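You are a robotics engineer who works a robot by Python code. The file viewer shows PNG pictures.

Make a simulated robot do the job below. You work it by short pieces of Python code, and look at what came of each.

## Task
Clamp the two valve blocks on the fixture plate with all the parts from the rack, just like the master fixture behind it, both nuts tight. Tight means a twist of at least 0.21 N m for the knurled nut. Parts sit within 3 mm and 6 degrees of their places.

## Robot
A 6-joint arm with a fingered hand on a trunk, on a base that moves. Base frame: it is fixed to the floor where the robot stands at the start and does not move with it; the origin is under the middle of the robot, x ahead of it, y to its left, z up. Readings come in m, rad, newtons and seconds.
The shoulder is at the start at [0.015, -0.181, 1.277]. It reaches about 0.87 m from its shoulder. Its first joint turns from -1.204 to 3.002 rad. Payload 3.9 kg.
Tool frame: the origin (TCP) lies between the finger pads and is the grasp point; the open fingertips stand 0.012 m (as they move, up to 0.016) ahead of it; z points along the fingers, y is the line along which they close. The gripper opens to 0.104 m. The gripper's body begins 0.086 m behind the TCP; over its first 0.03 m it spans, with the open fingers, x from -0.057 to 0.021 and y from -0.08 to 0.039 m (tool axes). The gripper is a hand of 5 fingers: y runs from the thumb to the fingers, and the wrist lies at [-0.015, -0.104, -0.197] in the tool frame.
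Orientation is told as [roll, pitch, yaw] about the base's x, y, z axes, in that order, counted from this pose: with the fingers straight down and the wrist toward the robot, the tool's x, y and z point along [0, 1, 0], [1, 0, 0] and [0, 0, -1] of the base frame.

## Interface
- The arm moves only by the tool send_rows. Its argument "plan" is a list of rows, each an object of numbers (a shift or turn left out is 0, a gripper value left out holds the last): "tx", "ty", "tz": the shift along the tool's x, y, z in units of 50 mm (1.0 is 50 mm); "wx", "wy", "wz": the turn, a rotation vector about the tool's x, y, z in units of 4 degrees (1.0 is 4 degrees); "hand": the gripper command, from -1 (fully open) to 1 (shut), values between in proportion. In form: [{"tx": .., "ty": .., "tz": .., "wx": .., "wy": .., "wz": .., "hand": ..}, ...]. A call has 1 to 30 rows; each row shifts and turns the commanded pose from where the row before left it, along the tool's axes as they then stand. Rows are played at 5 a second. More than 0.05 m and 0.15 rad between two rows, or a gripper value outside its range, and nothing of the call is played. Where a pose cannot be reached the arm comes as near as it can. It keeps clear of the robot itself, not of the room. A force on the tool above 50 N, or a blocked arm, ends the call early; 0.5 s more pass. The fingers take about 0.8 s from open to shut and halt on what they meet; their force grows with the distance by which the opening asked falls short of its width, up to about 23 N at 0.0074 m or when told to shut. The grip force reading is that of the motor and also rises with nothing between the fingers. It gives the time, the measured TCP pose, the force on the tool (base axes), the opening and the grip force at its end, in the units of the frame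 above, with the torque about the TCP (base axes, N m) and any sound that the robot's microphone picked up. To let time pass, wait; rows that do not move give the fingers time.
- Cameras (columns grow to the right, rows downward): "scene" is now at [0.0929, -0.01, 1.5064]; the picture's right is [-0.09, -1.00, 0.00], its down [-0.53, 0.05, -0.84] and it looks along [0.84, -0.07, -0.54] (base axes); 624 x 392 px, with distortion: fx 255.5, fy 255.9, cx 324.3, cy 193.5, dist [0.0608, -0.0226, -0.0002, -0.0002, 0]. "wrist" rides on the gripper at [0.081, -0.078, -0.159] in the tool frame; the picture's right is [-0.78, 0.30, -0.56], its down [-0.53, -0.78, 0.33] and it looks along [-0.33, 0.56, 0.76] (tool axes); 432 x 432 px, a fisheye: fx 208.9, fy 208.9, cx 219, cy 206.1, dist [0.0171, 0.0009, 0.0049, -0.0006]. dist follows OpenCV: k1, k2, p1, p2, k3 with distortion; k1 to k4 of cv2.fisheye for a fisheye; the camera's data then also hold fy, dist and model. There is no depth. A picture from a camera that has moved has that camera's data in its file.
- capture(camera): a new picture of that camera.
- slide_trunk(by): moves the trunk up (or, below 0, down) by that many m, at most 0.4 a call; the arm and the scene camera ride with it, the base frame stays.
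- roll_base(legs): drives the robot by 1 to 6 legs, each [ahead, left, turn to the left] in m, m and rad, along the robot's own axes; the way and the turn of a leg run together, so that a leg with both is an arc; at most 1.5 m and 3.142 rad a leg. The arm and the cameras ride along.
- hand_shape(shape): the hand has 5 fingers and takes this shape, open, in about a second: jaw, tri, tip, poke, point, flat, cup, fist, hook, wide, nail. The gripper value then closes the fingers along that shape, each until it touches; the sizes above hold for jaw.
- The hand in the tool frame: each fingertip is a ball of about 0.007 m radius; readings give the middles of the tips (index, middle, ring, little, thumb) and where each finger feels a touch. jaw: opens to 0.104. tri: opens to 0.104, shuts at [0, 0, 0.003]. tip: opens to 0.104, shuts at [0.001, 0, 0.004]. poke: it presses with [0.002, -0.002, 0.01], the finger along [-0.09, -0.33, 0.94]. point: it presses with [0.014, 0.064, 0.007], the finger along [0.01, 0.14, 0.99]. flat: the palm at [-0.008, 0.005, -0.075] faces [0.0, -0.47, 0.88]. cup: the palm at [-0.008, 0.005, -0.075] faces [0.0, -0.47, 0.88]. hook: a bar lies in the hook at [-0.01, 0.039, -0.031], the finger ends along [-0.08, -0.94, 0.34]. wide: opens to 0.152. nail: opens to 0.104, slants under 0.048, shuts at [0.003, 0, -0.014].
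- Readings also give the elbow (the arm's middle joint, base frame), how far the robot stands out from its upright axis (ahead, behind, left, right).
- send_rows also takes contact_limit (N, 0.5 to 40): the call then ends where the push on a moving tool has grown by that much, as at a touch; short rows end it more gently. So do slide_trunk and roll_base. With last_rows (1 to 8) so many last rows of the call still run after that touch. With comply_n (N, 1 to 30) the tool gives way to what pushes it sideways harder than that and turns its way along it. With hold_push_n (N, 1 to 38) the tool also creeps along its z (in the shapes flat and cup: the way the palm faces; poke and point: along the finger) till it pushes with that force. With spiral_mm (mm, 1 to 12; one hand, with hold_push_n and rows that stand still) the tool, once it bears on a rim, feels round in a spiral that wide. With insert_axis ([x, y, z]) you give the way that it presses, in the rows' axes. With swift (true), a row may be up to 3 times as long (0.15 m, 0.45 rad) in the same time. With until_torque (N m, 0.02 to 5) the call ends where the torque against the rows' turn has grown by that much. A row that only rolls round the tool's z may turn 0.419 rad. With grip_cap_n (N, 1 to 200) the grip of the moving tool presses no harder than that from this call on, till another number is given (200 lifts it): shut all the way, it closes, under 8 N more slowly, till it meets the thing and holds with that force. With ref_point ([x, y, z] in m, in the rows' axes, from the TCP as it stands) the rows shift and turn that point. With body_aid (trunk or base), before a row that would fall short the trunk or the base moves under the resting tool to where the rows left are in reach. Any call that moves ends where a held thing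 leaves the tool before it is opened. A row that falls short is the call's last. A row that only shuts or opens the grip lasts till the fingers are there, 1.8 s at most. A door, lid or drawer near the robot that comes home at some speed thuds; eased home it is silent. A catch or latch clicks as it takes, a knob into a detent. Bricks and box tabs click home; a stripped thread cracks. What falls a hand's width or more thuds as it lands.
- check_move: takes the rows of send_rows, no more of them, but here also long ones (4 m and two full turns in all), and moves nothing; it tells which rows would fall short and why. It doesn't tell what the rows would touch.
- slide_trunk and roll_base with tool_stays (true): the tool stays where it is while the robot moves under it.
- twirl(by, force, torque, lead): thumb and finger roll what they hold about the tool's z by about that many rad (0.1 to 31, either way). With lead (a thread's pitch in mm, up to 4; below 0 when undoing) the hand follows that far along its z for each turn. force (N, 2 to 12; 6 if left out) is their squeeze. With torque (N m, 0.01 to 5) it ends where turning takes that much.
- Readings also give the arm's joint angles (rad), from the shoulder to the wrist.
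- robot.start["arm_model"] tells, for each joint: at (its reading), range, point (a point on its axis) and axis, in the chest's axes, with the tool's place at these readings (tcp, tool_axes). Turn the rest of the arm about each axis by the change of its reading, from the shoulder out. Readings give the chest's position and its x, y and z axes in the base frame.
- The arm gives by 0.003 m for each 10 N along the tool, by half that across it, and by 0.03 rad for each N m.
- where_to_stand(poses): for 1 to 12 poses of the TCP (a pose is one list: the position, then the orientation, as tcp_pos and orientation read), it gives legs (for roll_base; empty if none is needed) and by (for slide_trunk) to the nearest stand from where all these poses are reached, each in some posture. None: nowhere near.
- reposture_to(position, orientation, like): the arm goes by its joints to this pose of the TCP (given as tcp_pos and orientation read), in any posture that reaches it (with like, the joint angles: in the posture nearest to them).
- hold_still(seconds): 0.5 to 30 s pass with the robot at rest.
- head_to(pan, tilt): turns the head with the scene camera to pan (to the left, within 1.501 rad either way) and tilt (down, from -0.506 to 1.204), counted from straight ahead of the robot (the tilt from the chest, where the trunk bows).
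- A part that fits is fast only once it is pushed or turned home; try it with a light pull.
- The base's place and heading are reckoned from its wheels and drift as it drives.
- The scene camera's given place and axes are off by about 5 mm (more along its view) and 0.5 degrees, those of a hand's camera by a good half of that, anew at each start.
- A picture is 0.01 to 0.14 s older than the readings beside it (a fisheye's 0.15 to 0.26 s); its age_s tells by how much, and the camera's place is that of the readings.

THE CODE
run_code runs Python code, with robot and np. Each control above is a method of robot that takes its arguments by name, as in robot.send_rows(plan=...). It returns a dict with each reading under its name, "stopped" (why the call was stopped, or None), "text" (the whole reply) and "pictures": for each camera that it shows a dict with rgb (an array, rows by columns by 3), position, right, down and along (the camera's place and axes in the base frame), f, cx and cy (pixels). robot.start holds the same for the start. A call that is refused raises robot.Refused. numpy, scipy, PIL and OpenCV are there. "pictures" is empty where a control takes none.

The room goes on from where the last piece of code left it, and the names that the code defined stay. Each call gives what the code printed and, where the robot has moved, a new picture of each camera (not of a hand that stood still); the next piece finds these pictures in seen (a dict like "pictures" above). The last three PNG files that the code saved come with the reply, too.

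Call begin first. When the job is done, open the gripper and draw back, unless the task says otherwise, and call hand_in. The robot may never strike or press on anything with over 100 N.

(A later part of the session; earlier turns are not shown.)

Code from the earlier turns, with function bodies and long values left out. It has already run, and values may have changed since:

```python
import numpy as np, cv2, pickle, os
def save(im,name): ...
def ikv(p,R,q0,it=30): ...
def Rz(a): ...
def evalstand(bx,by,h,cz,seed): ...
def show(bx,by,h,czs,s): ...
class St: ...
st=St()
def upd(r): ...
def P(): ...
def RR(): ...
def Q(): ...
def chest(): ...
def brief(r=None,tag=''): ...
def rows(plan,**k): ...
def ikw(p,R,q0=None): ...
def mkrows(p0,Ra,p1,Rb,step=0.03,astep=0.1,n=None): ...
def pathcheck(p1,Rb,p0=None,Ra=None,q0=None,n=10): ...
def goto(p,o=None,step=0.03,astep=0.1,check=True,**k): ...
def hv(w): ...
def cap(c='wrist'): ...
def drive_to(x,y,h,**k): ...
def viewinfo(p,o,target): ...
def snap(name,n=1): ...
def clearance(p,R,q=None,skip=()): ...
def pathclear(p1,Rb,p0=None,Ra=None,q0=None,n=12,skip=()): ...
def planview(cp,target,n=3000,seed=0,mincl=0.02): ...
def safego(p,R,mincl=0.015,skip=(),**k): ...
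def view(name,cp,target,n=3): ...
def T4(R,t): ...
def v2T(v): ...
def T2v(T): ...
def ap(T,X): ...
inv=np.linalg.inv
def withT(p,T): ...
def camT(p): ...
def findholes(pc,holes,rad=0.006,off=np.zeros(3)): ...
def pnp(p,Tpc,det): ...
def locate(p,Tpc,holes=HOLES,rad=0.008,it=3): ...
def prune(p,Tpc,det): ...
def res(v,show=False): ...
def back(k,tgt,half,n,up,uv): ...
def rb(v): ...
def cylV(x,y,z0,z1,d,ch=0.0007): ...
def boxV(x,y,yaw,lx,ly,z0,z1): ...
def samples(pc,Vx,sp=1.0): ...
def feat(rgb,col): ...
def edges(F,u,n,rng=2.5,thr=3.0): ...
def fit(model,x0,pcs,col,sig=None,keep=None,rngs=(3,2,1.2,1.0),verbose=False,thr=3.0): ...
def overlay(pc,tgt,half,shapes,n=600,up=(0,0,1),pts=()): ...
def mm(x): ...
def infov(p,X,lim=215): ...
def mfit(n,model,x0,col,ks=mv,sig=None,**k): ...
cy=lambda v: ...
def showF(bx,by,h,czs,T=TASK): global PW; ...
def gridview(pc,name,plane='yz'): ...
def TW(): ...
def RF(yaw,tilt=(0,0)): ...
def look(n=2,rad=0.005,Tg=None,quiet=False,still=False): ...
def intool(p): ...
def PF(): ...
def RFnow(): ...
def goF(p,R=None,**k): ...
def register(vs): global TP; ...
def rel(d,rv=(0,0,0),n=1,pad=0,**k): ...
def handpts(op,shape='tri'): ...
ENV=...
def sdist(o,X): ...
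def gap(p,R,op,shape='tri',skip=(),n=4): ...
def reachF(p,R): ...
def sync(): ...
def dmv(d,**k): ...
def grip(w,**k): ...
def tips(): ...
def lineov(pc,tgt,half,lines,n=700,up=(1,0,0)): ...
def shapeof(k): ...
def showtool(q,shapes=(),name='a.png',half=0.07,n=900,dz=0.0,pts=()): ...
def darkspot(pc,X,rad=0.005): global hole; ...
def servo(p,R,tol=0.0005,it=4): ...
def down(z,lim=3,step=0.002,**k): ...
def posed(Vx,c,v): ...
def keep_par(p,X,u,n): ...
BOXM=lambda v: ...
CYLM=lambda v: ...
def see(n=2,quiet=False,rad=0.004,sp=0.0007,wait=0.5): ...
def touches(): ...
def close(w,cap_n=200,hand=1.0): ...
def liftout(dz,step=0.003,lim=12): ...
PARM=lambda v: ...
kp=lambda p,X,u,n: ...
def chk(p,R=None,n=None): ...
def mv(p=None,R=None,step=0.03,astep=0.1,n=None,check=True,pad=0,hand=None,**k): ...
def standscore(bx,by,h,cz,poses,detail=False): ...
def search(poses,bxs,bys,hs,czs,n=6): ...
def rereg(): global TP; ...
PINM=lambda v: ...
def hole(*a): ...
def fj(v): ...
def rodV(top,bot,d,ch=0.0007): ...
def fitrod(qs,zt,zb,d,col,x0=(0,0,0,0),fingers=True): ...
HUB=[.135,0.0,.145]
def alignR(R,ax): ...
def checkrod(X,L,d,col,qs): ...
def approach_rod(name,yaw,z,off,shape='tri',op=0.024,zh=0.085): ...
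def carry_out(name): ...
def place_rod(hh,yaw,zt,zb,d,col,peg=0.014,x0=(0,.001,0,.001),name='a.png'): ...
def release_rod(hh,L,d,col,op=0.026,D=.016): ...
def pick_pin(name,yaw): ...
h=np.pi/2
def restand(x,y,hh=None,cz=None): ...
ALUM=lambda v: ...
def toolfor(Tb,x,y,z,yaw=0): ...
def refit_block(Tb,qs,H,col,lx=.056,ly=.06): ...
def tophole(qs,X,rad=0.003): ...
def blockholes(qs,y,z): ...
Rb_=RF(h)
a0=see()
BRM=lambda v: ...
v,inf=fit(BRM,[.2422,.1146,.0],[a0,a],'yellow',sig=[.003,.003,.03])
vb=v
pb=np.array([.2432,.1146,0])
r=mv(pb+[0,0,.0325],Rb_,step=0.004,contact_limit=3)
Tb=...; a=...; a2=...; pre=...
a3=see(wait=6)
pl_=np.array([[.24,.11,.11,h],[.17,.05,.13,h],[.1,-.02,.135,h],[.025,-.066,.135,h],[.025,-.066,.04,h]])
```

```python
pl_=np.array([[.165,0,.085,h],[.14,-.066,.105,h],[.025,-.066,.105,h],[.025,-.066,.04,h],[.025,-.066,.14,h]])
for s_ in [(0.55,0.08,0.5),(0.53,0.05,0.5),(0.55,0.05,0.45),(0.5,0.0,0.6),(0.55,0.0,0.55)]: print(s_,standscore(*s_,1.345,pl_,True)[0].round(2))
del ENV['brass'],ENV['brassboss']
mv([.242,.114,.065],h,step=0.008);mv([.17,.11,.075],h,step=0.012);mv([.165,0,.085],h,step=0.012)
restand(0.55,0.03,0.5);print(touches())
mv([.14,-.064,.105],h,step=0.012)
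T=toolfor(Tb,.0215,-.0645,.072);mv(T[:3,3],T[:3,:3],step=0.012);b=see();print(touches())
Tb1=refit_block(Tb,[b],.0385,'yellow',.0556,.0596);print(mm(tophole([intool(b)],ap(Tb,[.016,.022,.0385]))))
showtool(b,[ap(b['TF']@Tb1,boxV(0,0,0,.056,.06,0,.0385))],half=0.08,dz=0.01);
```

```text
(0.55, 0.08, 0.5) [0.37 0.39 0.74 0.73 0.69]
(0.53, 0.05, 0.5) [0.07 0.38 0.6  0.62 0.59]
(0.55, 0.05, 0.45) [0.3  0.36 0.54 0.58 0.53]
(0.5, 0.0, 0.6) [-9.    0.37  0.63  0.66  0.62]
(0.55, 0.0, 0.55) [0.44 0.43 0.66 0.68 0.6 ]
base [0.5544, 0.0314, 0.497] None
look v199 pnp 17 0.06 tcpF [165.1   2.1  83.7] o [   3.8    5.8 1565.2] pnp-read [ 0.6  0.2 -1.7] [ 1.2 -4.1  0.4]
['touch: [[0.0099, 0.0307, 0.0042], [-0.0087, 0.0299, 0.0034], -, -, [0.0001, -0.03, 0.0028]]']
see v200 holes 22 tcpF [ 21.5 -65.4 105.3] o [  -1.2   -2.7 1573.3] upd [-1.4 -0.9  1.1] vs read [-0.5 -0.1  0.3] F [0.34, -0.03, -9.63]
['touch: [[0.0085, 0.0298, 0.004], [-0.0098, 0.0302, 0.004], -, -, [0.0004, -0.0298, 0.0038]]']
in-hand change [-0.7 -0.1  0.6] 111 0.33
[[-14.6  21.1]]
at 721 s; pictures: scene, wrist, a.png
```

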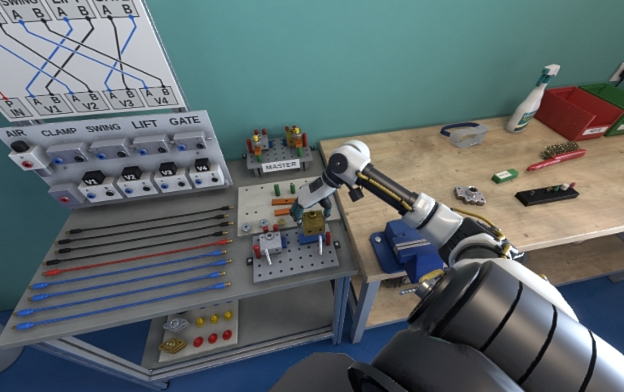

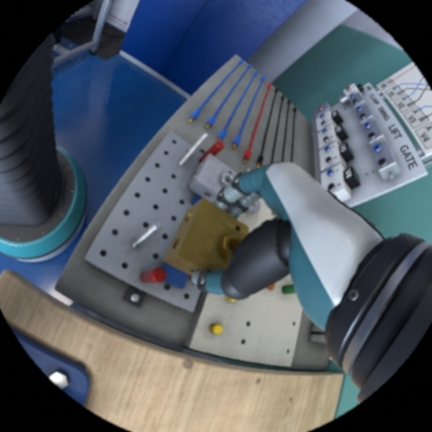

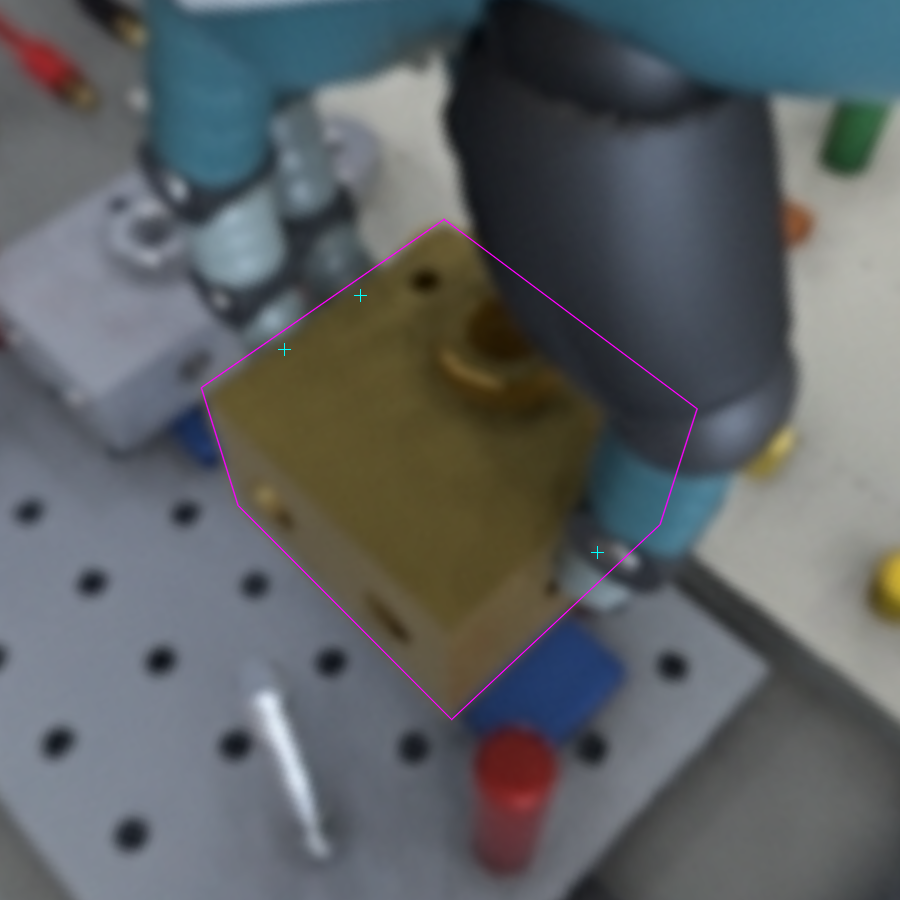

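```python
T=toolfor(Tb1,.0215,-.0645,.06);mv(T[:3,3],T[:3,:3],step=0.005);see()
T=toolfor(Tb1,.0215,-.0645,.0145);r=mv(T[:3,3],T[:3,:3],step=0.004,contact_limit=3);b=see();print(touches())
if not r['stopped']:
    Tb1=refit_block(Tb,[b],.0385,'yellow',.0556,.0596);print(mm((b['TF']@Tb1)[:3,3]),'top hole',mm(tophole([b],[.038,-.0425,ap(b['TF']@Tb1,[0,0,.0385])[2]])))
    T=toolfor(Tb1,.0233,-.0663,.013);b2=servo(T[:3,3],T[:3,:3],tol=0.0004)
    print('top hole',mm(tophole([b2],[.0395,-.0445,ap(b2['TF']@Tb1,[0,0,.0385])[2]])))
    r=down(st.T[2,3]-0.009,10,step=0.001);c=see();Tb2=refit_block(Tb,[c],.0385,'yellow',.0556,.0596);print('block at',mm(T2v(c['TF']@Tb2)),touches(),'top hole',mm(tophole([c],[.0395,-.0445,.048])))
    showtool(c,[boxV(.0235,-.0665,0,.056,.06,.01,.048),shapeof('p27')],half=0.08,dz=0.01)
```

```text
see v201 holes 22 tcpF [ 21.7 -63.9  92. ] o [  -1.1   -3.3 1581.3] upd [-0.4  0.6 -0.2] vs read [-0.6 -1.  -0.9] F [0.44, 0.08, -9.66]
see v202 holes 16 tcpF [ 22.1 -65.1  45.4] o [   0.6    1.2 1581. ] upd [-0.  -0.6 -1.3] vs read [-1.3 -1.1 -1.2] F [0.06, 0.1, -9.79]
['touch: [[0.0095, 0.0304, 0.0043], [-0.0091, 0.0303, 0.0036], -, -, [0.0005, -0.0293, 0.0028]]']
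in-hand change [ -0.6  -1.2 -16.9] 107 0.26
[ 21.4 -66.3  13.2] top hole [[ 36.4 -43.7]]
servo 1 pnp 15 err [0.4 0.2 0.6] rot [-3.2 -2.9 -4.5]
top hole [[ 39.1 -44.1]]
STOPPED: stopped in row 9: the force on the tool changed by as much as was aske at [ 24.9 -64.8  45. ]
down -> [ 24.5 -65.1  45.2] F [0.46, 0.52, -5.77] M [-0.01, 0.04, 0.0] []
see v204 holes 17 tcpF [ 23.6 -65.4  43.6] o [  -0.7    5.2 1556.7] upd [-1.3 -0.6 -1.4] vs read [-0.8 -0.4 -1.6] F [0.93, 0.61, -6.52]
in-hand change [ -0.7  -0.9 -15.5] 109 0.33
block at [ 23.  -66.4  11.4  -5.9  -1.1  -5.3] ['touch: [[0.008, 0.0299, 0.004], [-0.0092, 0.0296, 0.0035], -, -, [-0.001, -0.0296, 0.003]]'] top hole [[ 39.9 -42.9]]
at 731 s; pictures: scene, wrist, a.png
```

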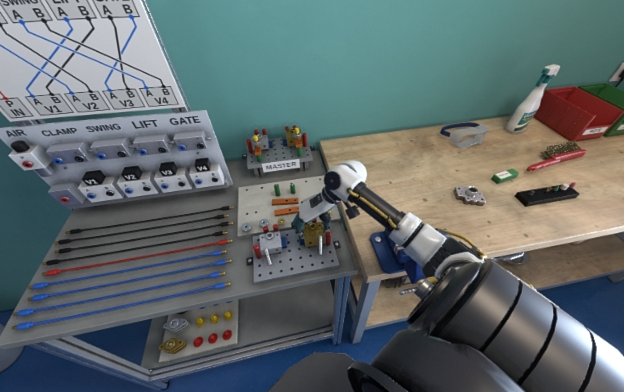

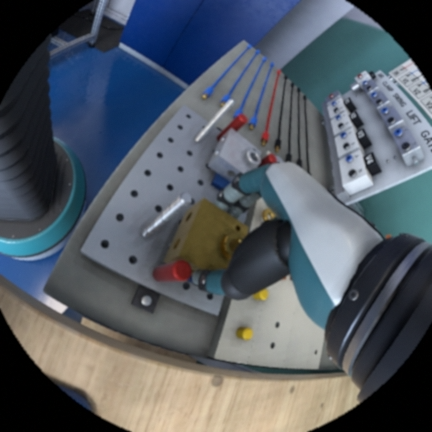

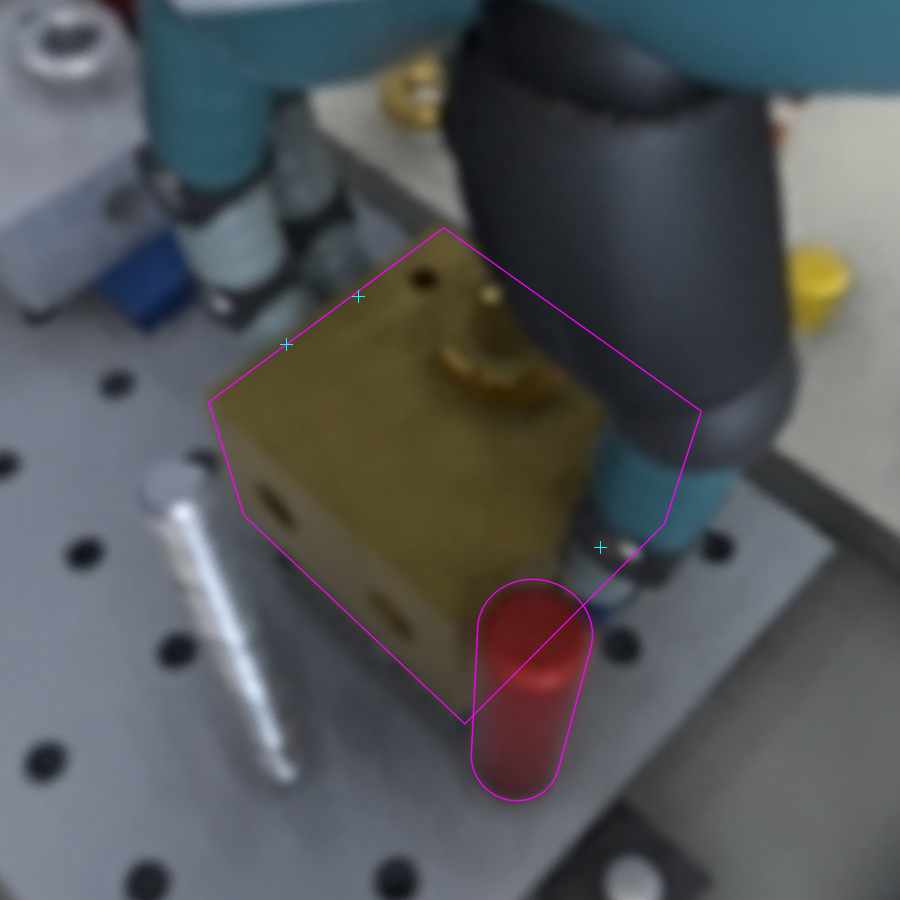

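```python
dmv([0,0,0.002]);mv(st.T[:3,3]+[0,-0.0013,0],Rz(0.008)@st.T[:3,:3]);b=see()
r=down(st.T[2,3]-0.006,12,step=0.001);c=see()
if st.r['mean force'][2]<-2: dmv([0,0,0.0003*(st.r['mean force'][2]+0.5)]);c=see()
print('top hole',mm(tophole([c],[.0395,-.0445,.048])))
showtool(c,[boxV(.0235,-.0665,0,.056,.06,.01,.048),shapeof('p27')],half=0.08,dz=0.01);
```

```text
see v205 holes 16 tcpF [ 22.9 -66.2  44.2] o [  -0.6    4.4 1565. ] upd [-0.7  0.4 -1.4] vs read [-0.7 -0.5 -0.8] F [0.04, 0.09, -9.63]
STOPPED: stopped in row 6: the force on the tool changed by as much as was aske at [ 23.4 -66.3  44.4]
down -> [ 23.6 -66.2  44.5] F [0.06, 0.14, -6.05] M [0.07, 0.03, 0.01] []
see v206 holes 16 tcpF [ 23.2 -66.6  43.7] o [   3.2    6.  1565. ] upd [-0.2 -0.3 -0.7] vs read [-0.5 -0.5 -0.8] F [-0.59, -0.24, -6.0]
see v207 holes 17 tcpF [ 23.1 -66.7  43.3] o [  -0.1    3.7 1565.2] upd [-0.1 -0.1  1.3] vs read [-0.8  0.5 -0.2] F [-0.25, 0.29, -2.97]
top hole [[ 39.1 -44.3]]
at 736 s; pictures: scene, wrist, a.png
```

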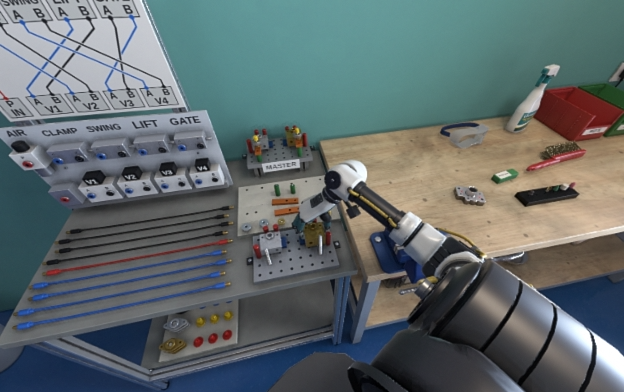

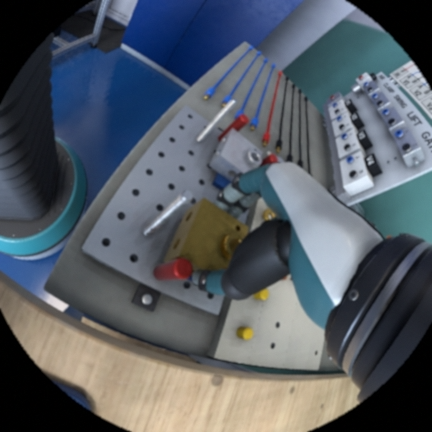

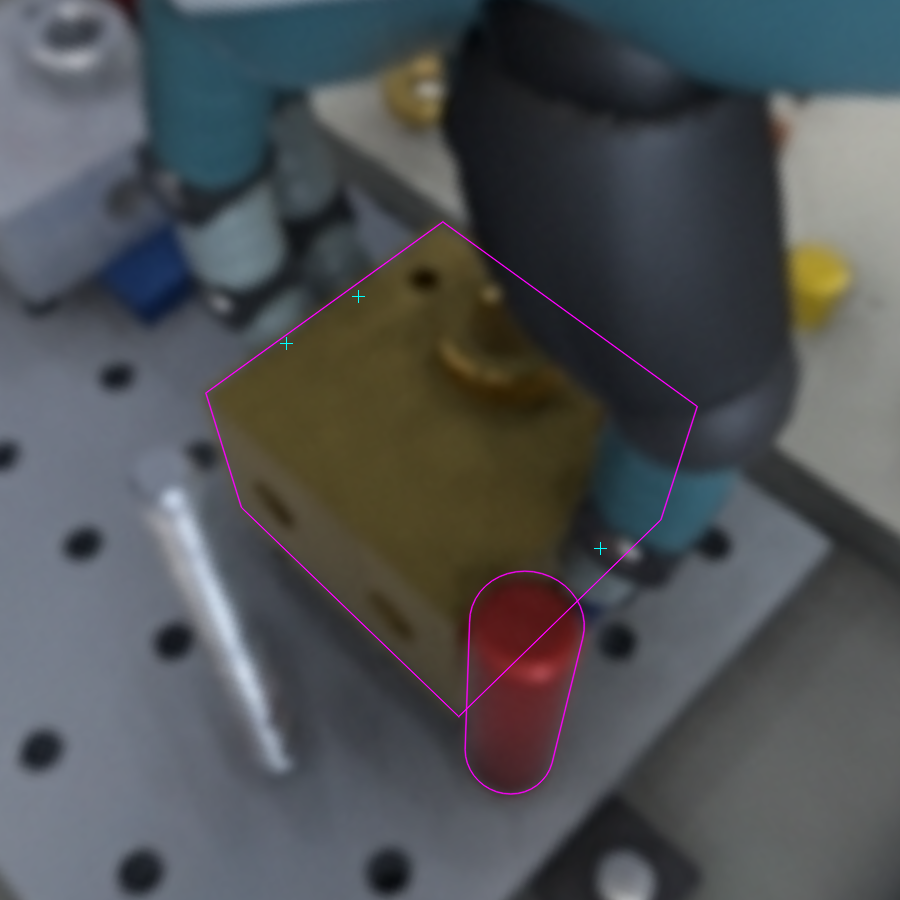

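```python
dmv([0,0,-0.001]);upd(robot.hold_still(seconds=.5));print(st.r['mean force'])
rows([{'hand':hv(0.058)},{'hand':hv(0.062)},{'hand':hv(0.069)},{'hand':hv(0.069)}]);print(touches(),tips())
sync();see();dmv([0,0,0.04],step=0.008);mv([.05,-.066,.14],h);mv([.11,-.06,.14],0.9);d1=see();mv([.13,-.05,.145],0.3);d2=see()
ENV['brP']=('b',.0235,-.0665,0,.056,.06,.01,.048);ENV['brPb']=('c',.039,-.0665,.024,.01,.054)
blockholes([d1,d2],-.0665,.048)
save(np.hstack([overlay(x,[.02,-.065,.03],0.075,[shapeof(k) for k in ('brP',)]+[cylV(*hole(*hh)[:2],0,.0555,.0146) for hh in [(2,7),(4,5),(4,6)]],n=800,up=(1,0,0)) for x in (d1,d2)]),'a.png')
for nm,y,z in [('S',.075,.034),('T',-.075,.046)]:
    for yw in [-1.9,-1.57,-1.3,-1.1,1.57,2.2,2.6]: print(nm,yw,min(gap([-.06,y,zz],yw,.026,n=1)[0] for zz in np.arange(z,.14,.005)))
```

```text
[1.69, 0.8, 0.62]
[] [[9.0, 41.2, 5.0], [-7.3, 42.2, 3.8], [-0.2, -42.6, 3.5]]
see v208 holes 14 tcpF [ 23.  -67.5  43.6] o [   3.8    4.4 1564.9] upd [-0.7 -0.9 -0.8] vs read [-0.8 -1.  -0.5] F [0.31, -0.3, -0.07]
Traceback (most recent call last):
  File "code94", line 4, in <module>
    sync();see();dmv([0,0,0.04],step=0.008);mv([.05,-.066,.14],h);mv([.11,-.06,.14],0.9);d1=see();mv([.13,-.05,.145],0.3);d2=see()
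                                            ~~^^^^^^^^^^^^^^^^^^^
Exception: off by [ 4.4  1.5 -3.9]
clock: 743.1
tcp_pos: [1.1174, -0.0795, 1.0024]
orientation: [0.003, -0.008, 1.527]
wrist_force: [0.6, 0.8, -0.2]
moment: [-0.03, 0.01, -0.01]
opening: 0.0714
grasp_force: 0.0
shape: tri
fingertips: [[0.009, 0.0412, 0.005], [-0.0073, 0.0422, 0.0038], [-0.0237, -0.0064, -0.0546], [-0.0361, -0.0077, -0.0627], [-0.0002, -0.0426, 0.0035]]
joint angles: [0.237, 0.855, 0.0, 1.761, 1.386, -1.489, -0.806]
elbow: [0.8393, -0.3016, 1.1408]
joints allow a turn about the tool's z of: [2.618, -0.524]
trunk travel left (down, up): [-0.446, 0.011]
robot x, y, heading: [0.5547, 0.0315, 0.497]
stands out: [0.506, 0.316, 0.284, 0.517]
chest position: [0.5304, 0.0154, 1.3429]
chest axes: [[0.8788, 0.4772, -0.0012], [-0.4772, 0.8788, 0.0037], [0.0029, -0.0027, 1.0]]
head pan, tilt: [-0.749, 0.798]
at 743 s; pictures: scene, wrist
```

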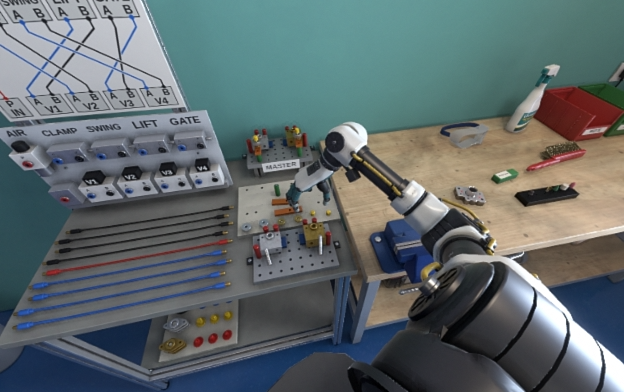

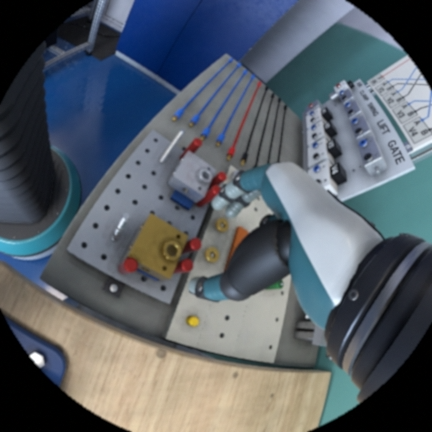

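```python
see(sp=0.002);mv([.11,-.06,.14],0.9);d1=see();mv([.13,-.05,.145],0.3);d2=see()
ENV['brP']=('b',.0235,-.0665,0,.056,.06,.01,.048);ENV['brPb']=('c',.039,-.0665,.024,.01,.054)
blockholes([d1,d2],-.0665,.048)
save(np.hstack([overlay(x,[.02,-.065,.03],0.075,[shapeof(k) for k in ('brP',)]+[cylV(*hole(*hh)[:2],0,.0555,.0146) for hh in [(2,7),(4,5),(4,6)]],n=800,up=(1,0,0)) for x in (d1,d2)]),'a.png')
for nm,y,z in [('S',.075,.034),('T',-.075,.046)]:
    for yw in [-1.9,-1.57,-1.3,-1.1,1.57,2.2,2.6]: print(nm,yw,min(gap([-.06,y,zz],yw,.026,n=1)[0] for zz in np.arange(z,.14,.005)))
```

```text
see v209 holes 21 tcpF [ 53.  -65.2 135.5] o [  -1.6   -4.2 1566.5] upd [-1.4 -0.6 -0.5] vs read [-1.2 -0.7 -0.3] F [0.05, -0.19, -0.22]
see v210 holes 20 tcpF [107.9 -59.7 140.4] o [  1.3   2.8 901.8] upd [-2.1  0.3  0.4] vs read [-1.5 -1.6 -0.9] F [-0.14, 0.03, -0.08]
see v211 holes 28 tcpF [129.6 -49.4 146.1] o [  2.7  -1.5 300.8] upd [-0.4  0.6  1.1] vs read [-1.  -0.4 -0.2] F [-0.02, 0.26, 0.11]
holes L [[37.0, -45.9], [37.2, -45.9]] R [[36.6, -89.9], [36.8, -90.1]] mid [ 36.9 -68. ] yaw deg -0.5
S -1.9 (19.7, 'studL', 'thumb')
S -1.57 (19.0, 'studL', 'index')
S -1.3 (13.2, 'studL', 'index')
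S -1.1 (8.9, 'studL', 'index')
S 1.57 (-7.0, 'studL', 'ring')
S 2.2 (2.2, 'studL', 'ring')
S 2.6 (4.4, 'studL', 'thumb')
T -1.9 (19.7, 'studR', 'thumb')
T -1.57 (19.0, 'studR', 'index')
T -1.3 (13.2, 'studR', 'index')
T -1.1 (8.9, 'studR', 'index')
T 1.57 (-7.0, 'studR', 'ring')
T 2.2 (2.2, 'studR', 'ring')
T 2.6 (4.4, 'studR', 'thumb')
at 748 s; pictures: scene, wrist, a.png
```

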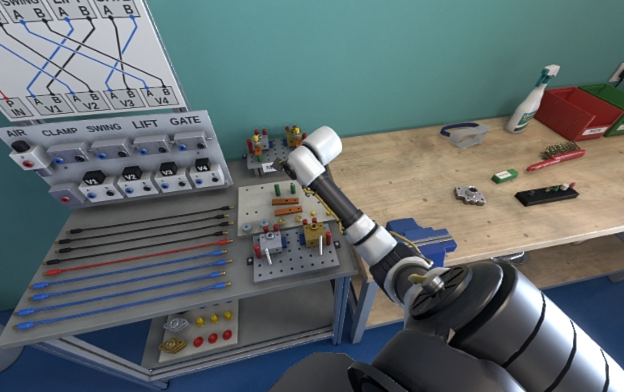

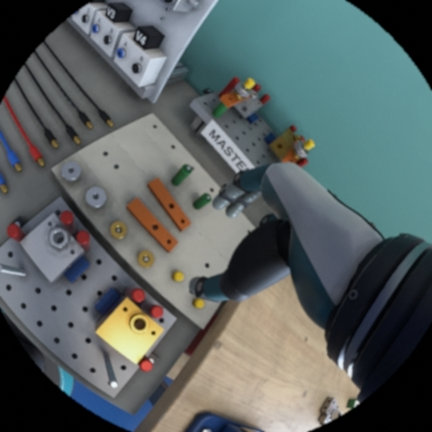

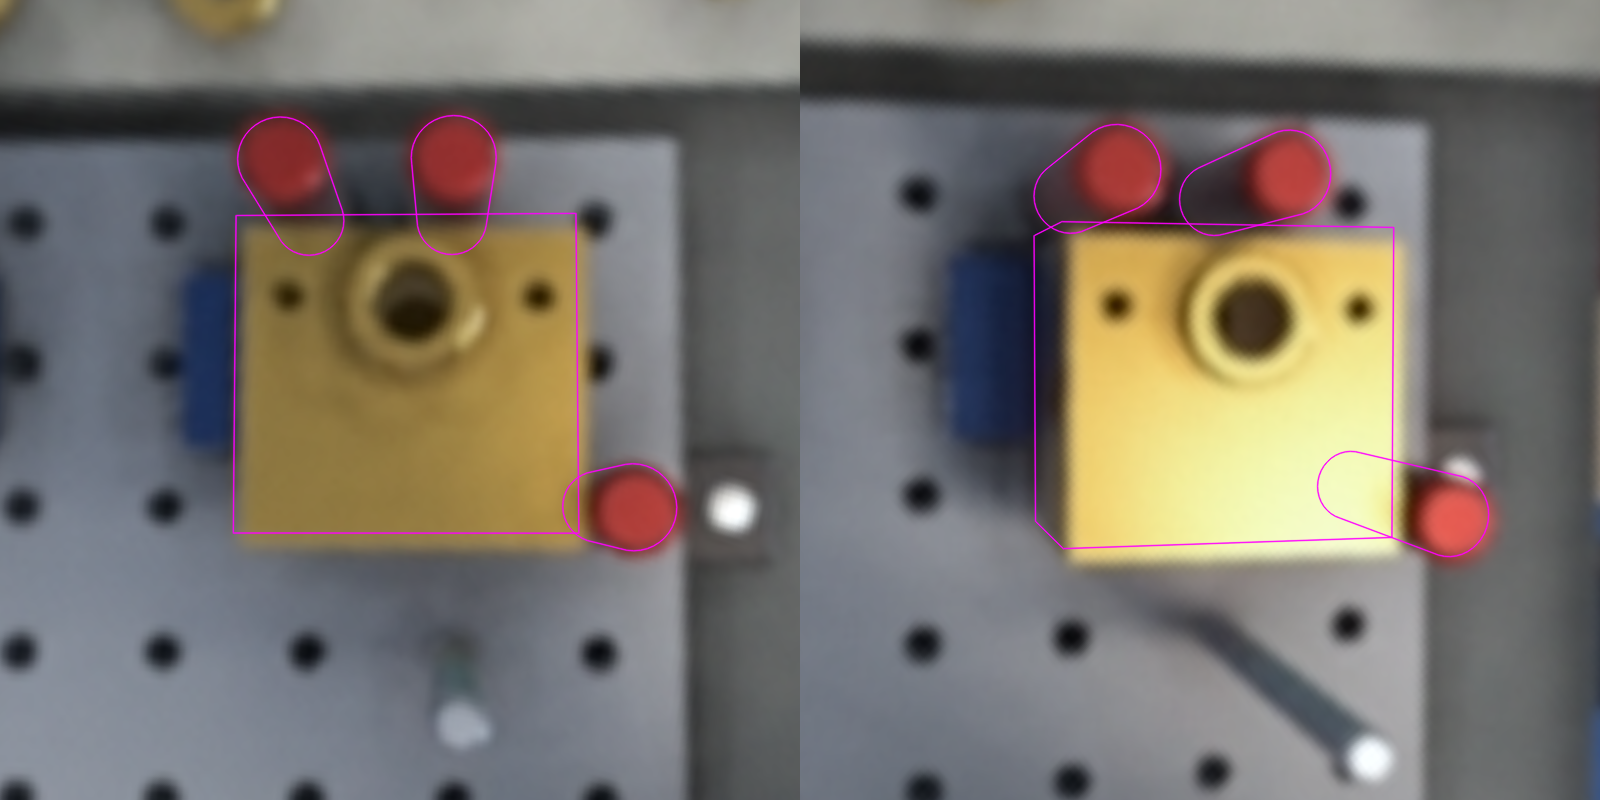

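```python
ENV['brP']=('b',.0208,-.068,-.008,.056,.06,.01,.048)
pb=np.array([.0235,-.068,0]);Rb_=RF(h-0.008);print(gap(pb+[0,0,.043],Rb_,.07,skip=('brP','brPb')))
mv(pb+[0.03,0,.135],Rb_);see();mv(pb+[0,0,.1],Rb_,step=0.015);see();mv(pb+[0,0,.066],Rb_,step=0.008);see()
r=mv(pb+[0,0,.043],Rb_,step=0.004,contact_limit=3);a=see();print(touches(),'top hole',mm(tophole([a],[.0372,-.046,.048])))
if not r['stopped'] and not touches():
    close(0.06);a=see();print('top hole',mm(tophole([a],[.0372,-.046,.048])))
showtool(a,[boxV(.0235,-.0665,0,.056,.06,.01,.048),shapeof('p27')],half=0.08,dz=0.01);
```

```text
[(8.1, 'p27', 'thumb'), (13.2, 'p45', 'ring'), (16.4, 'p46', 'ring'), (22.0, 'parA', 'index')]
see v212 holes 20 tcpF [ 54.4 -68.6 134. ] o [  -8.1    1.8 1563.6] upd [ 0.9 -0.6 -1. ] vs read [-0.9 -0.8 -0.1] F [-0.1, 0.1, 0.06]
see v213 holes 20 tcpF [ 23.  -68.5 100. ] o [   0.2   -1.3 1562.7] upd [-0.5 -0.5 -0. ] vs read [-0.2 -0.2 -1.2] F [0.06, 0.39, 0.14]
see v214 holes 17 tcpF [ 23.7 -67.   65.9] o [   0.5   -1.4 1562.2] upd [ 0.2  1.  -0.1] vs read [-0.7  0.2 -0.3] F [0.02, -0.15, -0.13]
see v215 holes 15 tcpF [ 22.5 -69.7  42.8] o [   0.1    2.5 1562.6] upd [-1.  -1.7 -0.2] vs read [-0.8 -0.6 -1. ] F [0.22, -0.07, -0.25]
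[] top hole [[ 37.2 -45.8]]
closed op 0.0505 g 22.7 F [-0.04, 0.71, 0.1] M [0.0, -0.07, -0.02] ['touch: [[0.0089, 0.0312, 0.0036], [-0.0091, 0.0308, 0.0044], -, -, [-0.0003, -0.0291, 0.0019]]'] [[8.6, 35.3, 4.5], [-8.8, 35.3, 4.3], [0.5, -33.5, 3.9]]
see v216 holes 15 tcpF [ 22.6 -69.1  42.7] o [   0.4    3.4 1562.6] upd [ 0.1  0.6 -0.1] vs read [-0.9 -0.6 -0.9] F [0.17, 1.97, -0.06]
top hole [[ 37.4 -46. ]]
at 760 s; pictures: scene, wrist, a.png
```

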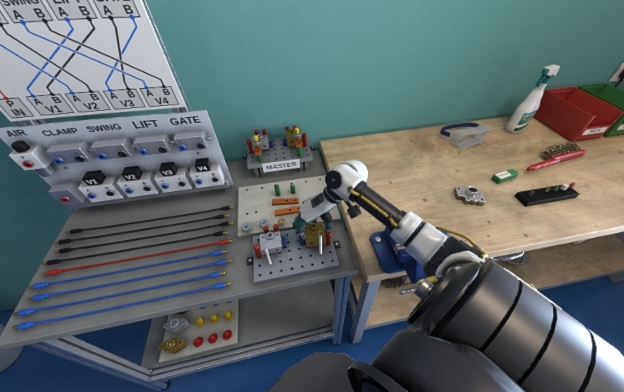

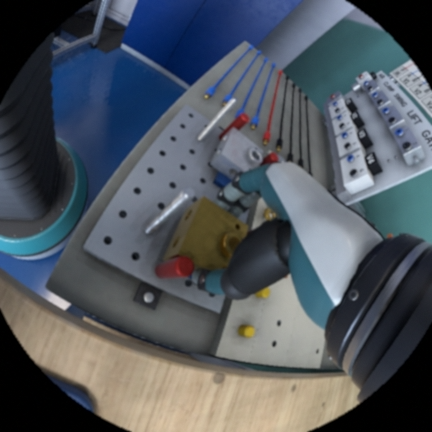

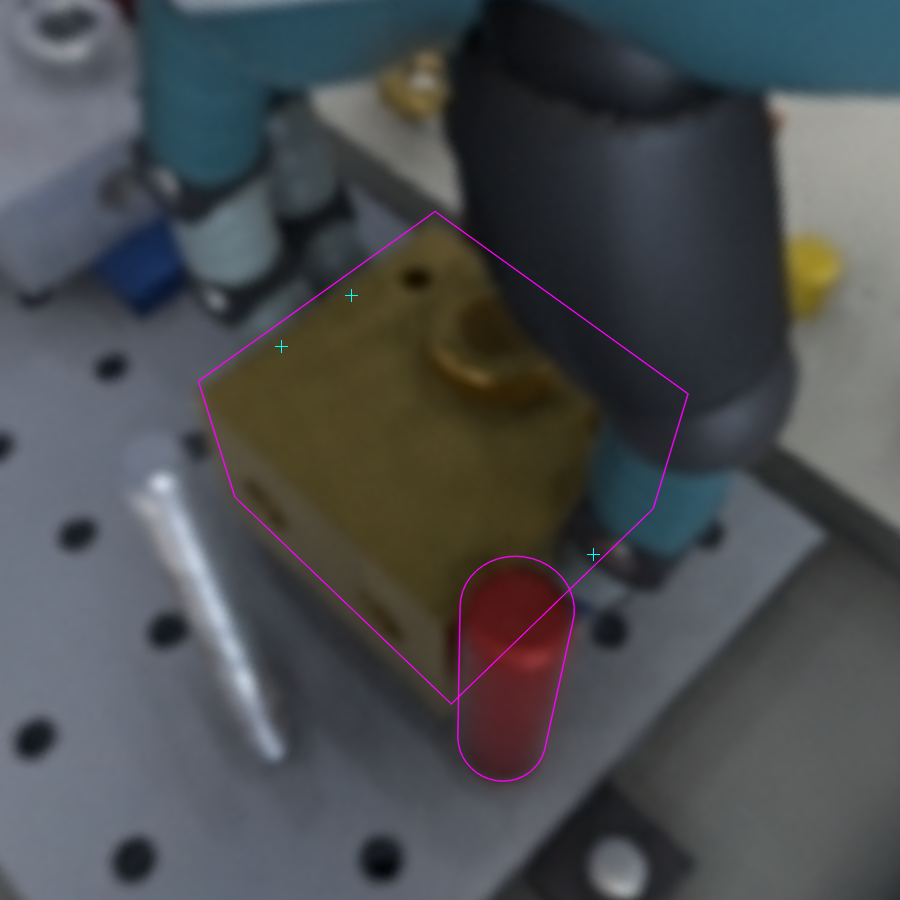

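```python
goal=np.array([.0398,-.0445]);cur=np.array([.0374,-.046])
mv(st.T[:3,3]+[0,0,0.0005],Rz(0.008)@st.T[:3,:3])
for i in range(6):
    e=goal-cur
    if np.abs(e).max()<0.0004: break
    dmv([e[0]*0.8,e[1]*0.8,0]);a=see(quiet=True,sp=0.002);cur=tophole([a],[cur[0]+e[0]*.5,cur[1]+e[1]*.5,.048])[0];print(mm(cur),st.r['mean force'],mm(st.T[:3,3]))
F=np.array(st.r['mean force']);dmv([F[0]*0.00012,F[1]*0.00012,0]);a=see(sp=0.002);print(mm(tophole([a],[cur[0],cur[1],.048])))
rows([{'hand':hv(w)} for w in (0.052,0.055,0.058,0.061,0.065,0.069,0.069)]);a=see(sp=0.002);print(touches(),'after opening',mm(tophole([a],[cur[0],cur[1],.048])))
showtool(a,[boxV(.0235,-.0665,0,.056,.06,.01,.048),shapeof('p27')],half=0.08,dz=0.01);
```

```text
[ 37.8 -45.8] [-2.21, -0.33, -0.09] [ 23.5 -68.6  42.9]
[ 39.6 -44.6] [-2.53, -1.25, 0.18] [ 25.5 -67.1  42.9]
see v219 holes 16 tcpF [ 25.5 -67.1  43. ] o [   1.6    5.3 1571.6] upd [0.3 0.1 0. ] vs read [-1.  -0.5 -0.5] F [-2.28, -1.83, 0.27]
[[ 39.6 -44.6]]
see v220 holes 16 tcpF [ 26.1 -66.4  43.4] o [   2.4    4.3 1571.7] upd [0.5 0.8 0.4] vs read [-0.6 -1.   0.1] F [0.02, 0.22, -0.01]
[] after opening [[ 39.4 -44.6]]
at 766 s; pictures: scene, wrist, a.png
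```

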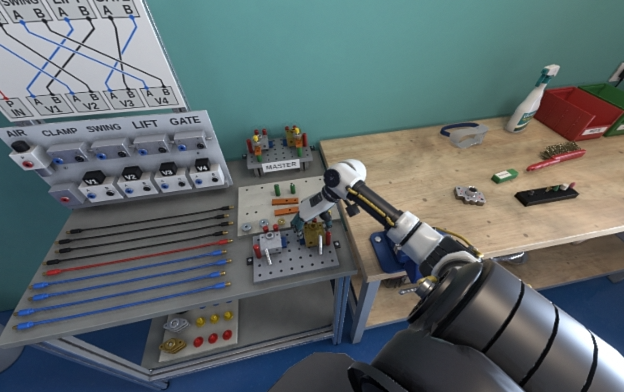

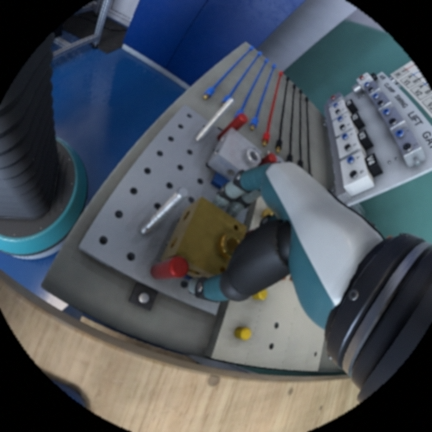

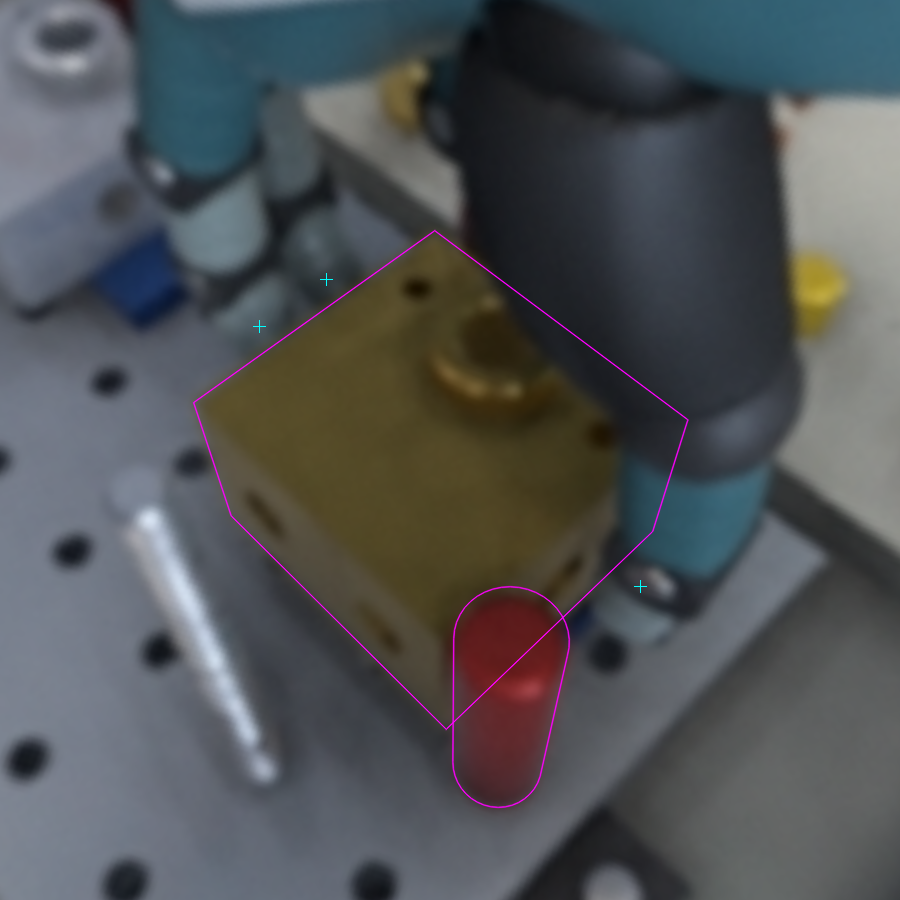

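```python
dmv([0,0,0.04],step=0.008);mv([.05,-.066,.14],h);mv([.11,-.06,.14],0.9);d1=see();mv([.13,-.05,.145],0.3);d2=see()
ENV['brP']=('b',.0235,-.0665,0,.056,.06,.01,.048);blockholes([d1,d2],-.0665,.048);blockholes([d1,d2],.0665,.036)
st.hidden|={(2,1),(2,2),(2,5),(2,6)}
front=np.array([[-.06,.075,.034,-1.45],[-.06,.075,.12,-1.45],[-.06,-.075,.046,-1.45],[-.06,-.075,.12,-1.45],[-.02,.075,.05,-h],[-.02,.075,.13,-h],[-.02,-.075,.06,-h],[-.02,-.075,.135,-h],[.06,0,.15,-0.6]])
out=search(front,[0.35,0.4,0.45,0.5,0.55],np.arange(0.0,0.41,0.05),np.arange(-0.4,0.51,0.1),[1.28,1.345],n=8)
rk=np.array([[.245,.028,.046,0],[.245,-.028,.034,0],[.2,0,.012,0],[.155,0,.012,0],[.2,0,.12,0],[.06,0,.15,-0.6]])
out=search(rk,[0.45,0.5,0.55,0.6,0.65],np.arange(0.1,0.41,0.05),np.arange(-0.2,0.51,0.1),[1.28,1.345],n=8)
```

```text
see v221 holes 22 tcpF [110.8 -59.9 140.3] o [  1.5  -0.3 899.1] upd [0.8 0.1 0.3] vs read [-1.7 -0.5  1.2] F [-0.32, 0.13, 0.02]
see v222 holes 25 tcpF [130.5 -49.8 144.7] o [  0.   -0.1 301.5] upd [ 0.5  0.2 -0.3] vs read [-0.7 -1.7  0.8] F [-0.29, 0.31, 0.13]
holes L [[39.0, -44.7], [39.2, -44.9]] R [[38.8, -88.7], [38.8, -88.9]] mid [ 38.9 -66.8] yaw deg -0.4
holes L [[40.0, 88.1], [40.2, 88.1]] R [[40.2, 44.1], [40.2, 43.5]] mid [40.2 66. ] yaw deg 0.1
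(0.242, 0.5, 0.4, -0.1, 1.345)
(0.23, 0.5, 0.4, -0.0, 1.345)
(0.213, 0.45, 0.35, 0.1, 1.345)
(0.202, 0.5, 0.35, -0.0, 1.345)
(0.202, 0.45, 0.3, 0.1, 1.345)
(0.191, 0.55, 0.4, -0.1, 1.345)
(0.19, 0.45, 0.25, 0.1, 1.345)
(0.188, 0.5, 0.35, -0.1, 1.345)
[[-0.06   0.075  0.034 -1.45   0.305  0.686  0.231  1.075  1.104]
 [-0.06   0.075  0.12  -1.45   0.284  0.702  0.233  1.087  1.294]
 [-0.06  -0.075  0.046 -1.45   0.484  0.694  0.133  1.095  0.992]
 [-0.06  -0.075  0.12  -1.45   0.397  0.702  0.126  1.104  1.172]
 [-0.02   0.075  0.05  -1.571  0.308  0.736  0.226  1.119  0.809]
 [-0.02   0.075  0.13  -1.571  0.283  0.744  0.227  1.127  1.01 ]
 [-0.02  -0.075  0.06  -1.571  0.222  0.75   0.139  1.15   0.617]
 [-0.02  -0.075  0.135 -1.571  0.385  0.751  0.134  1.152  0.85 ]
 [ 0.06   0.     0.15  -0.6    0.482  0.752  0.148  1.149  0.988]]
(0.433, 0.65, 0.35, 0.2, 1.345)
(0.408, 0.65, 0.3, 0.3, 1.345)
(0.383, 0.65, 0.25, 0.4, 1.345)
(0.374, 0.65, 0.3, 0.2, 1.345)
(0.372, 0.65, 0.4, 0.1, 1.28)
(0.362, 0.65, 0.25, 0.1, 1.345)
(0.358, 0.6, 0.25, 0.4, 1.345)
(0.357, 0.65, 0.25, 0.3, 1.345)
[[ 0.245  0.028  0.046  0.     0.549  0.903  0.069  1.107  1.084]
 [ 0.245 -0.028  0.034  0.     0.432  0.911  0.047  1.126  0.917]
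 [ 0.2    0.     0.012  0.     0.639  0.855  0.037  1.088  1.213]
 [ 0.155  0.     0.012  0.     0.779  0.804  0.008  1.08   1.443]
 [ 0.2    0.     0.12   0.     0.775  0.857  0.003  1.111  1.488]
 [ 0.06   0.     0.15  -0.6    0.404  0.751 -0.074  1.133  2.109]]
at 773 s; pictures: scene, wrist
```

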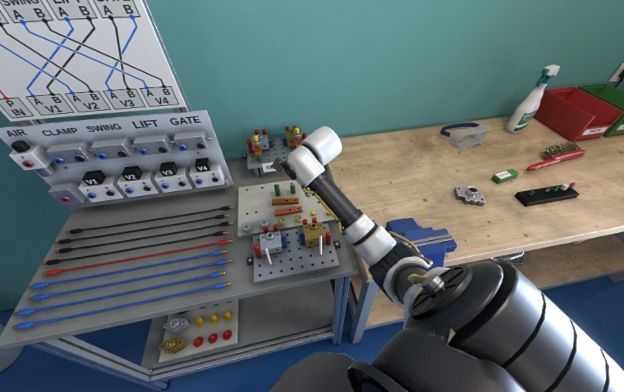

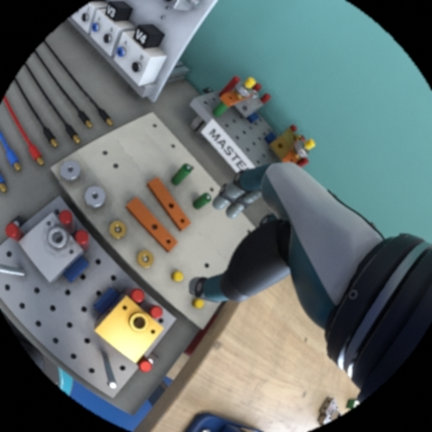

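```python
for s_ in [(0.5,0.36,0.05),(0.5,0.38,0.0)]: print(s_,standscore(*s_,1.345,front,True)[0].round(2))
for s_ in [(0.645,0.3,0.05),(0.645,0.33,0.1),(0.645,0.28,0.0)]: print(s_,standscore(*s_,1.345,rk,True)[0].round(2))
grip(0.026);HUB2=np.array([.1,0.0,.15]);mv(HUB2,0.1)
restand(0.56,0.2,0.3);restand(0.645,0.3,0.05);mv([.16,0,.15],0.);see()
pre=approach_rod('postS',0.0,0.0325,(0.0,0.0012),op=0.026)
ims=[];zb=st.T[2,3]+0.001
for d in [.015,.016,.017]:
    b_,ax,sh=fitrod([pre],zb-.0365,zb,d,'green')
showtool(pre,[ap(pre['TF'],sh)],half=0.05,dz=0.01);
```

```text
(0.5, 0.36, 0.05) [0.35 0.16 0.43 0.24 0.33 0.16 0.44 0.26 0.62]
(0.5, 0.38, 0.0) [0.36 0.21 0.49 0.3  0.37 0.2  0.39 0.33 0.6 ]
(0.645, 0.3, 0.05) [0.43 0.33 0.56 0.66 0.68 0.32]
(0.645, 0.33, 0.1) [0.45 0.33 0.57 0.74 0.72 0.33]
(0.645, 0.28, 0.0) [0.39 0.29 0.53 0.56 0.56 0.3 ]
base [0.56, 0.2002, 0.298] None
look v223 pnp 18 0.06 tcpF [ 99.1  -6.2 150.1] o [-2.7 -0.9 95.9] pnp-read [-2.4  0.5  1.2] [ 3.  -7.9  0.8]
base [0.6496, 0.298, 0.054] None
look v224 pnp 17 0.05 tcpF [100.3  -4.9 150.4] o [-2.2  2.  94.6] pnp-read [1.6 1.8 1.2] [ 0.2 -5.2  1.1]
see v225 holes 30 tcpF [160.5   0.6 149.6] o [-1.9  1.   2.5] upd [ 0.5  0.6 -0.4] vs read [ 1.7 -0.6 -1.6] F [0.04, 0.45, 0.07]
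gap (16.6, 'sA', 'thumb')
see v228 holes 20 tcpF [244.1 -28.   50.8] o [-0.8  2.7 -4.5] upd [ 0.3 -0.   0.3] vs read [ 0.4  0.3 -0.4] F [-0.03, 0.15, 0.07]
see v229 holes 16 tcpF [243.4 -26.7  33.1] o [ 0.6 -1.3  3.7] upd [-0.4  1.3  0.6] vs read [ 0.   1.6 -0.5] F [0.4, 0.5, 0.46]
see v230 holes 16 tcpF [243.4 -27.8  32. ] o [-0.2 -1.2  3.6] upd [-0.4  0.2 -0.5] vs read [-0.4  2.   0.6] F [0.04, 0.1, -0.1]
rod in tool [-0.2  1.6  2.5]
rod top [-2.   3.6] bottom [-0.4  0.6] tilt deg [ 2.5 -4.7] 78 0.49
rod top [-1.2  3.1] bottom [-0.7  1.3] tilt deg [ 0.9 -2.8] 86 0.56
rod top [-0.3  2.4] bottom [-1.5  1.7] tilt deg [-1.9 -1.1] 79 0.48
at 800 s; pictures: scene, wrist, a.png
```

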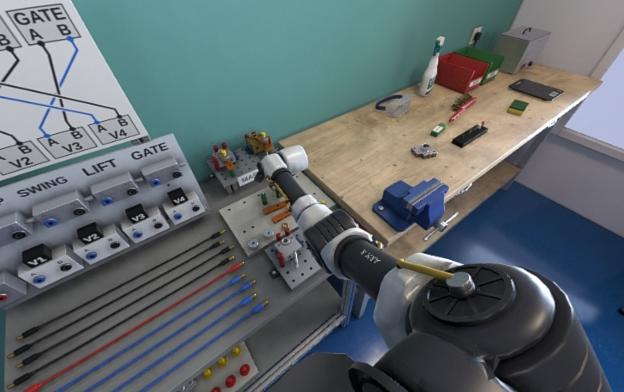

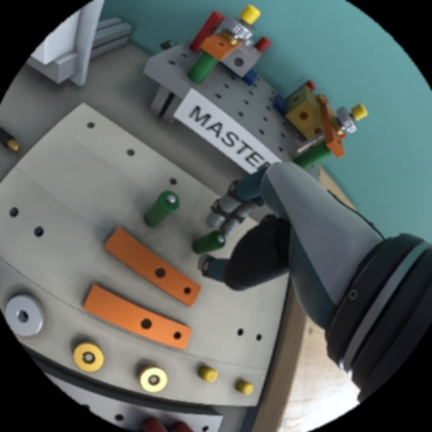

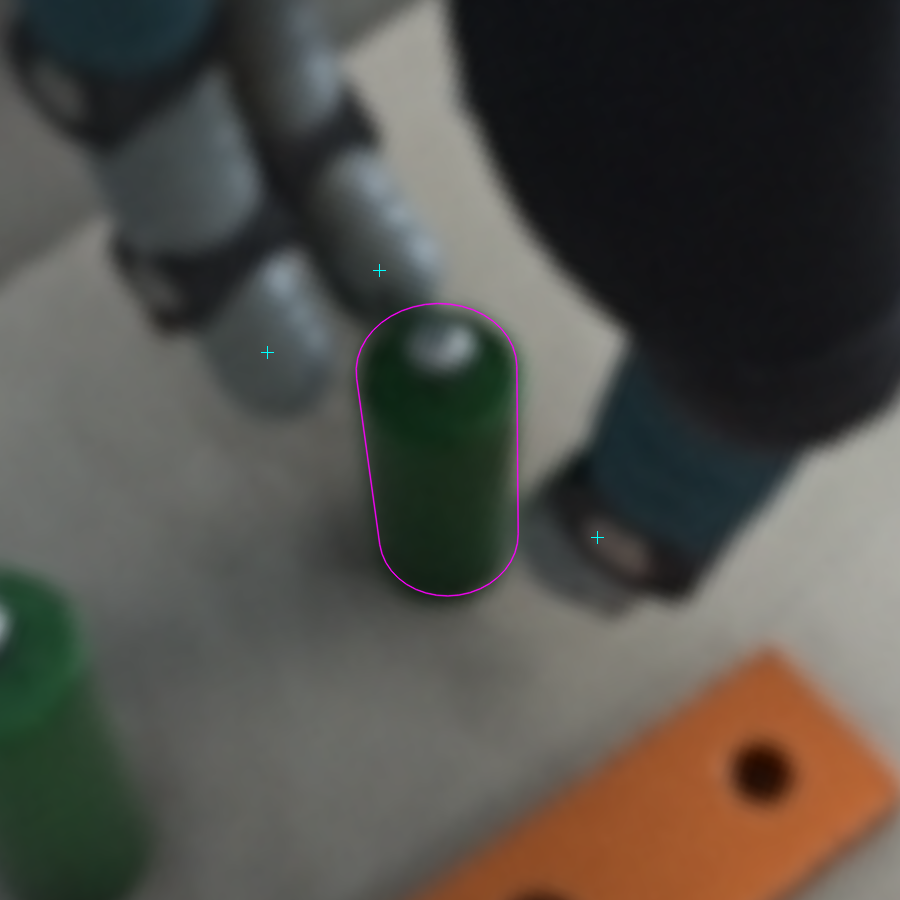

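```python
close(0.016,cap_n=7);a=see()
dmv([0,0,0.018],step=0.003);dmv([0,0,0.02],step=0.007);a2=see();print(touches())
ims=[]
for q in (pre,a,a2):
    for col,d in [('dark',.0175),('any',.0175),('green',.0165)]:
        b_,ax,sh=fitrod([q],zb-.0365,zb,d,col,x0=[0,.0016,0,.0016])
        if col=='dark': ims.append(overlay(intool(q),[0,0,.015],0.035,[sh],n=600,up=(0,0,-1)))
save(np.hstack(ims),'a.png')
```

```text
closed op 0.0136 g 6.2 F [0.03, 0.01, -0.19] M [0.03, 0.0, 0.02] ['touch: [[0.0049, 0.0097, 0.0044], [-0.0053, 0.0109, 0.0027], -, -, [-0.0001, -0.0061, 0.003]]'] [[9.3, 14.3, 3.7], [-8.8, 15.1, 3.5], [-0.7, -11.2, 3.4]]
see v231 holes 16 tcpF [243.2 -27.8  32. ] o [ 0.1 -1.9  4. ] upd [-0.2 -0.  -0. ] vs read [-0.6  1.8  0.5] F [-0.65, -0.18, 0.49]
see v232 holes 24 tcpF [244.3 -28.8  69.7] o [ 0.7 -5.1  3.6] upd [ 1.1 -1.  -0.3] vs read [-0.   0.1  0. ] F [0.17, -0.15, -0.64]
['touch: [[0.0058, 0.0107, 0.0046], [-0.0045, 0.0106, 0.0026], -, -, [0.0003, -0.006, 0.0032]]']
rod top [0.  1.3] bottom [-0.6  1.7] tilt deg [-0.9  0.6] 78 0.39
rod top [0.1 1.3] bottom [-0.6  1.7] tilt deg [-1.   0.6] 79 0.41
rod top [-0.8  2.7] bottom [-0.9  1.6] tilt deg [-0.1 -1.7] 83 0.53
rod top [-0.6  4.6] bottom [-1.3  2.4] tilt deg [-1.  -3.5] 57 0.34
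rod top [0.8 1.3] bottom [-1.5  2.9] tilt deg [-3.5  2.5] 49 0.27
rod top [-1.9  4.5] bottom [-1.5  2.4] tilt deg [ 0.6 -3.4] 57 0.44
rod top [-0.1  3.1] bottom [-0.8  2.4] tilt deg [-1.1 -1.1] 51 0.27
rod top [-0.1  3. ] bottom [-0.8  2.4] tilt deg [-1.1 -0.9] 52 0.24
rod top [-2.3  4.5] bottom [-0.7  2.4] tilt deg [ 2.5 -3.3] 54 0.31
at 806 s; pictures: scene, wrist, a.png
```

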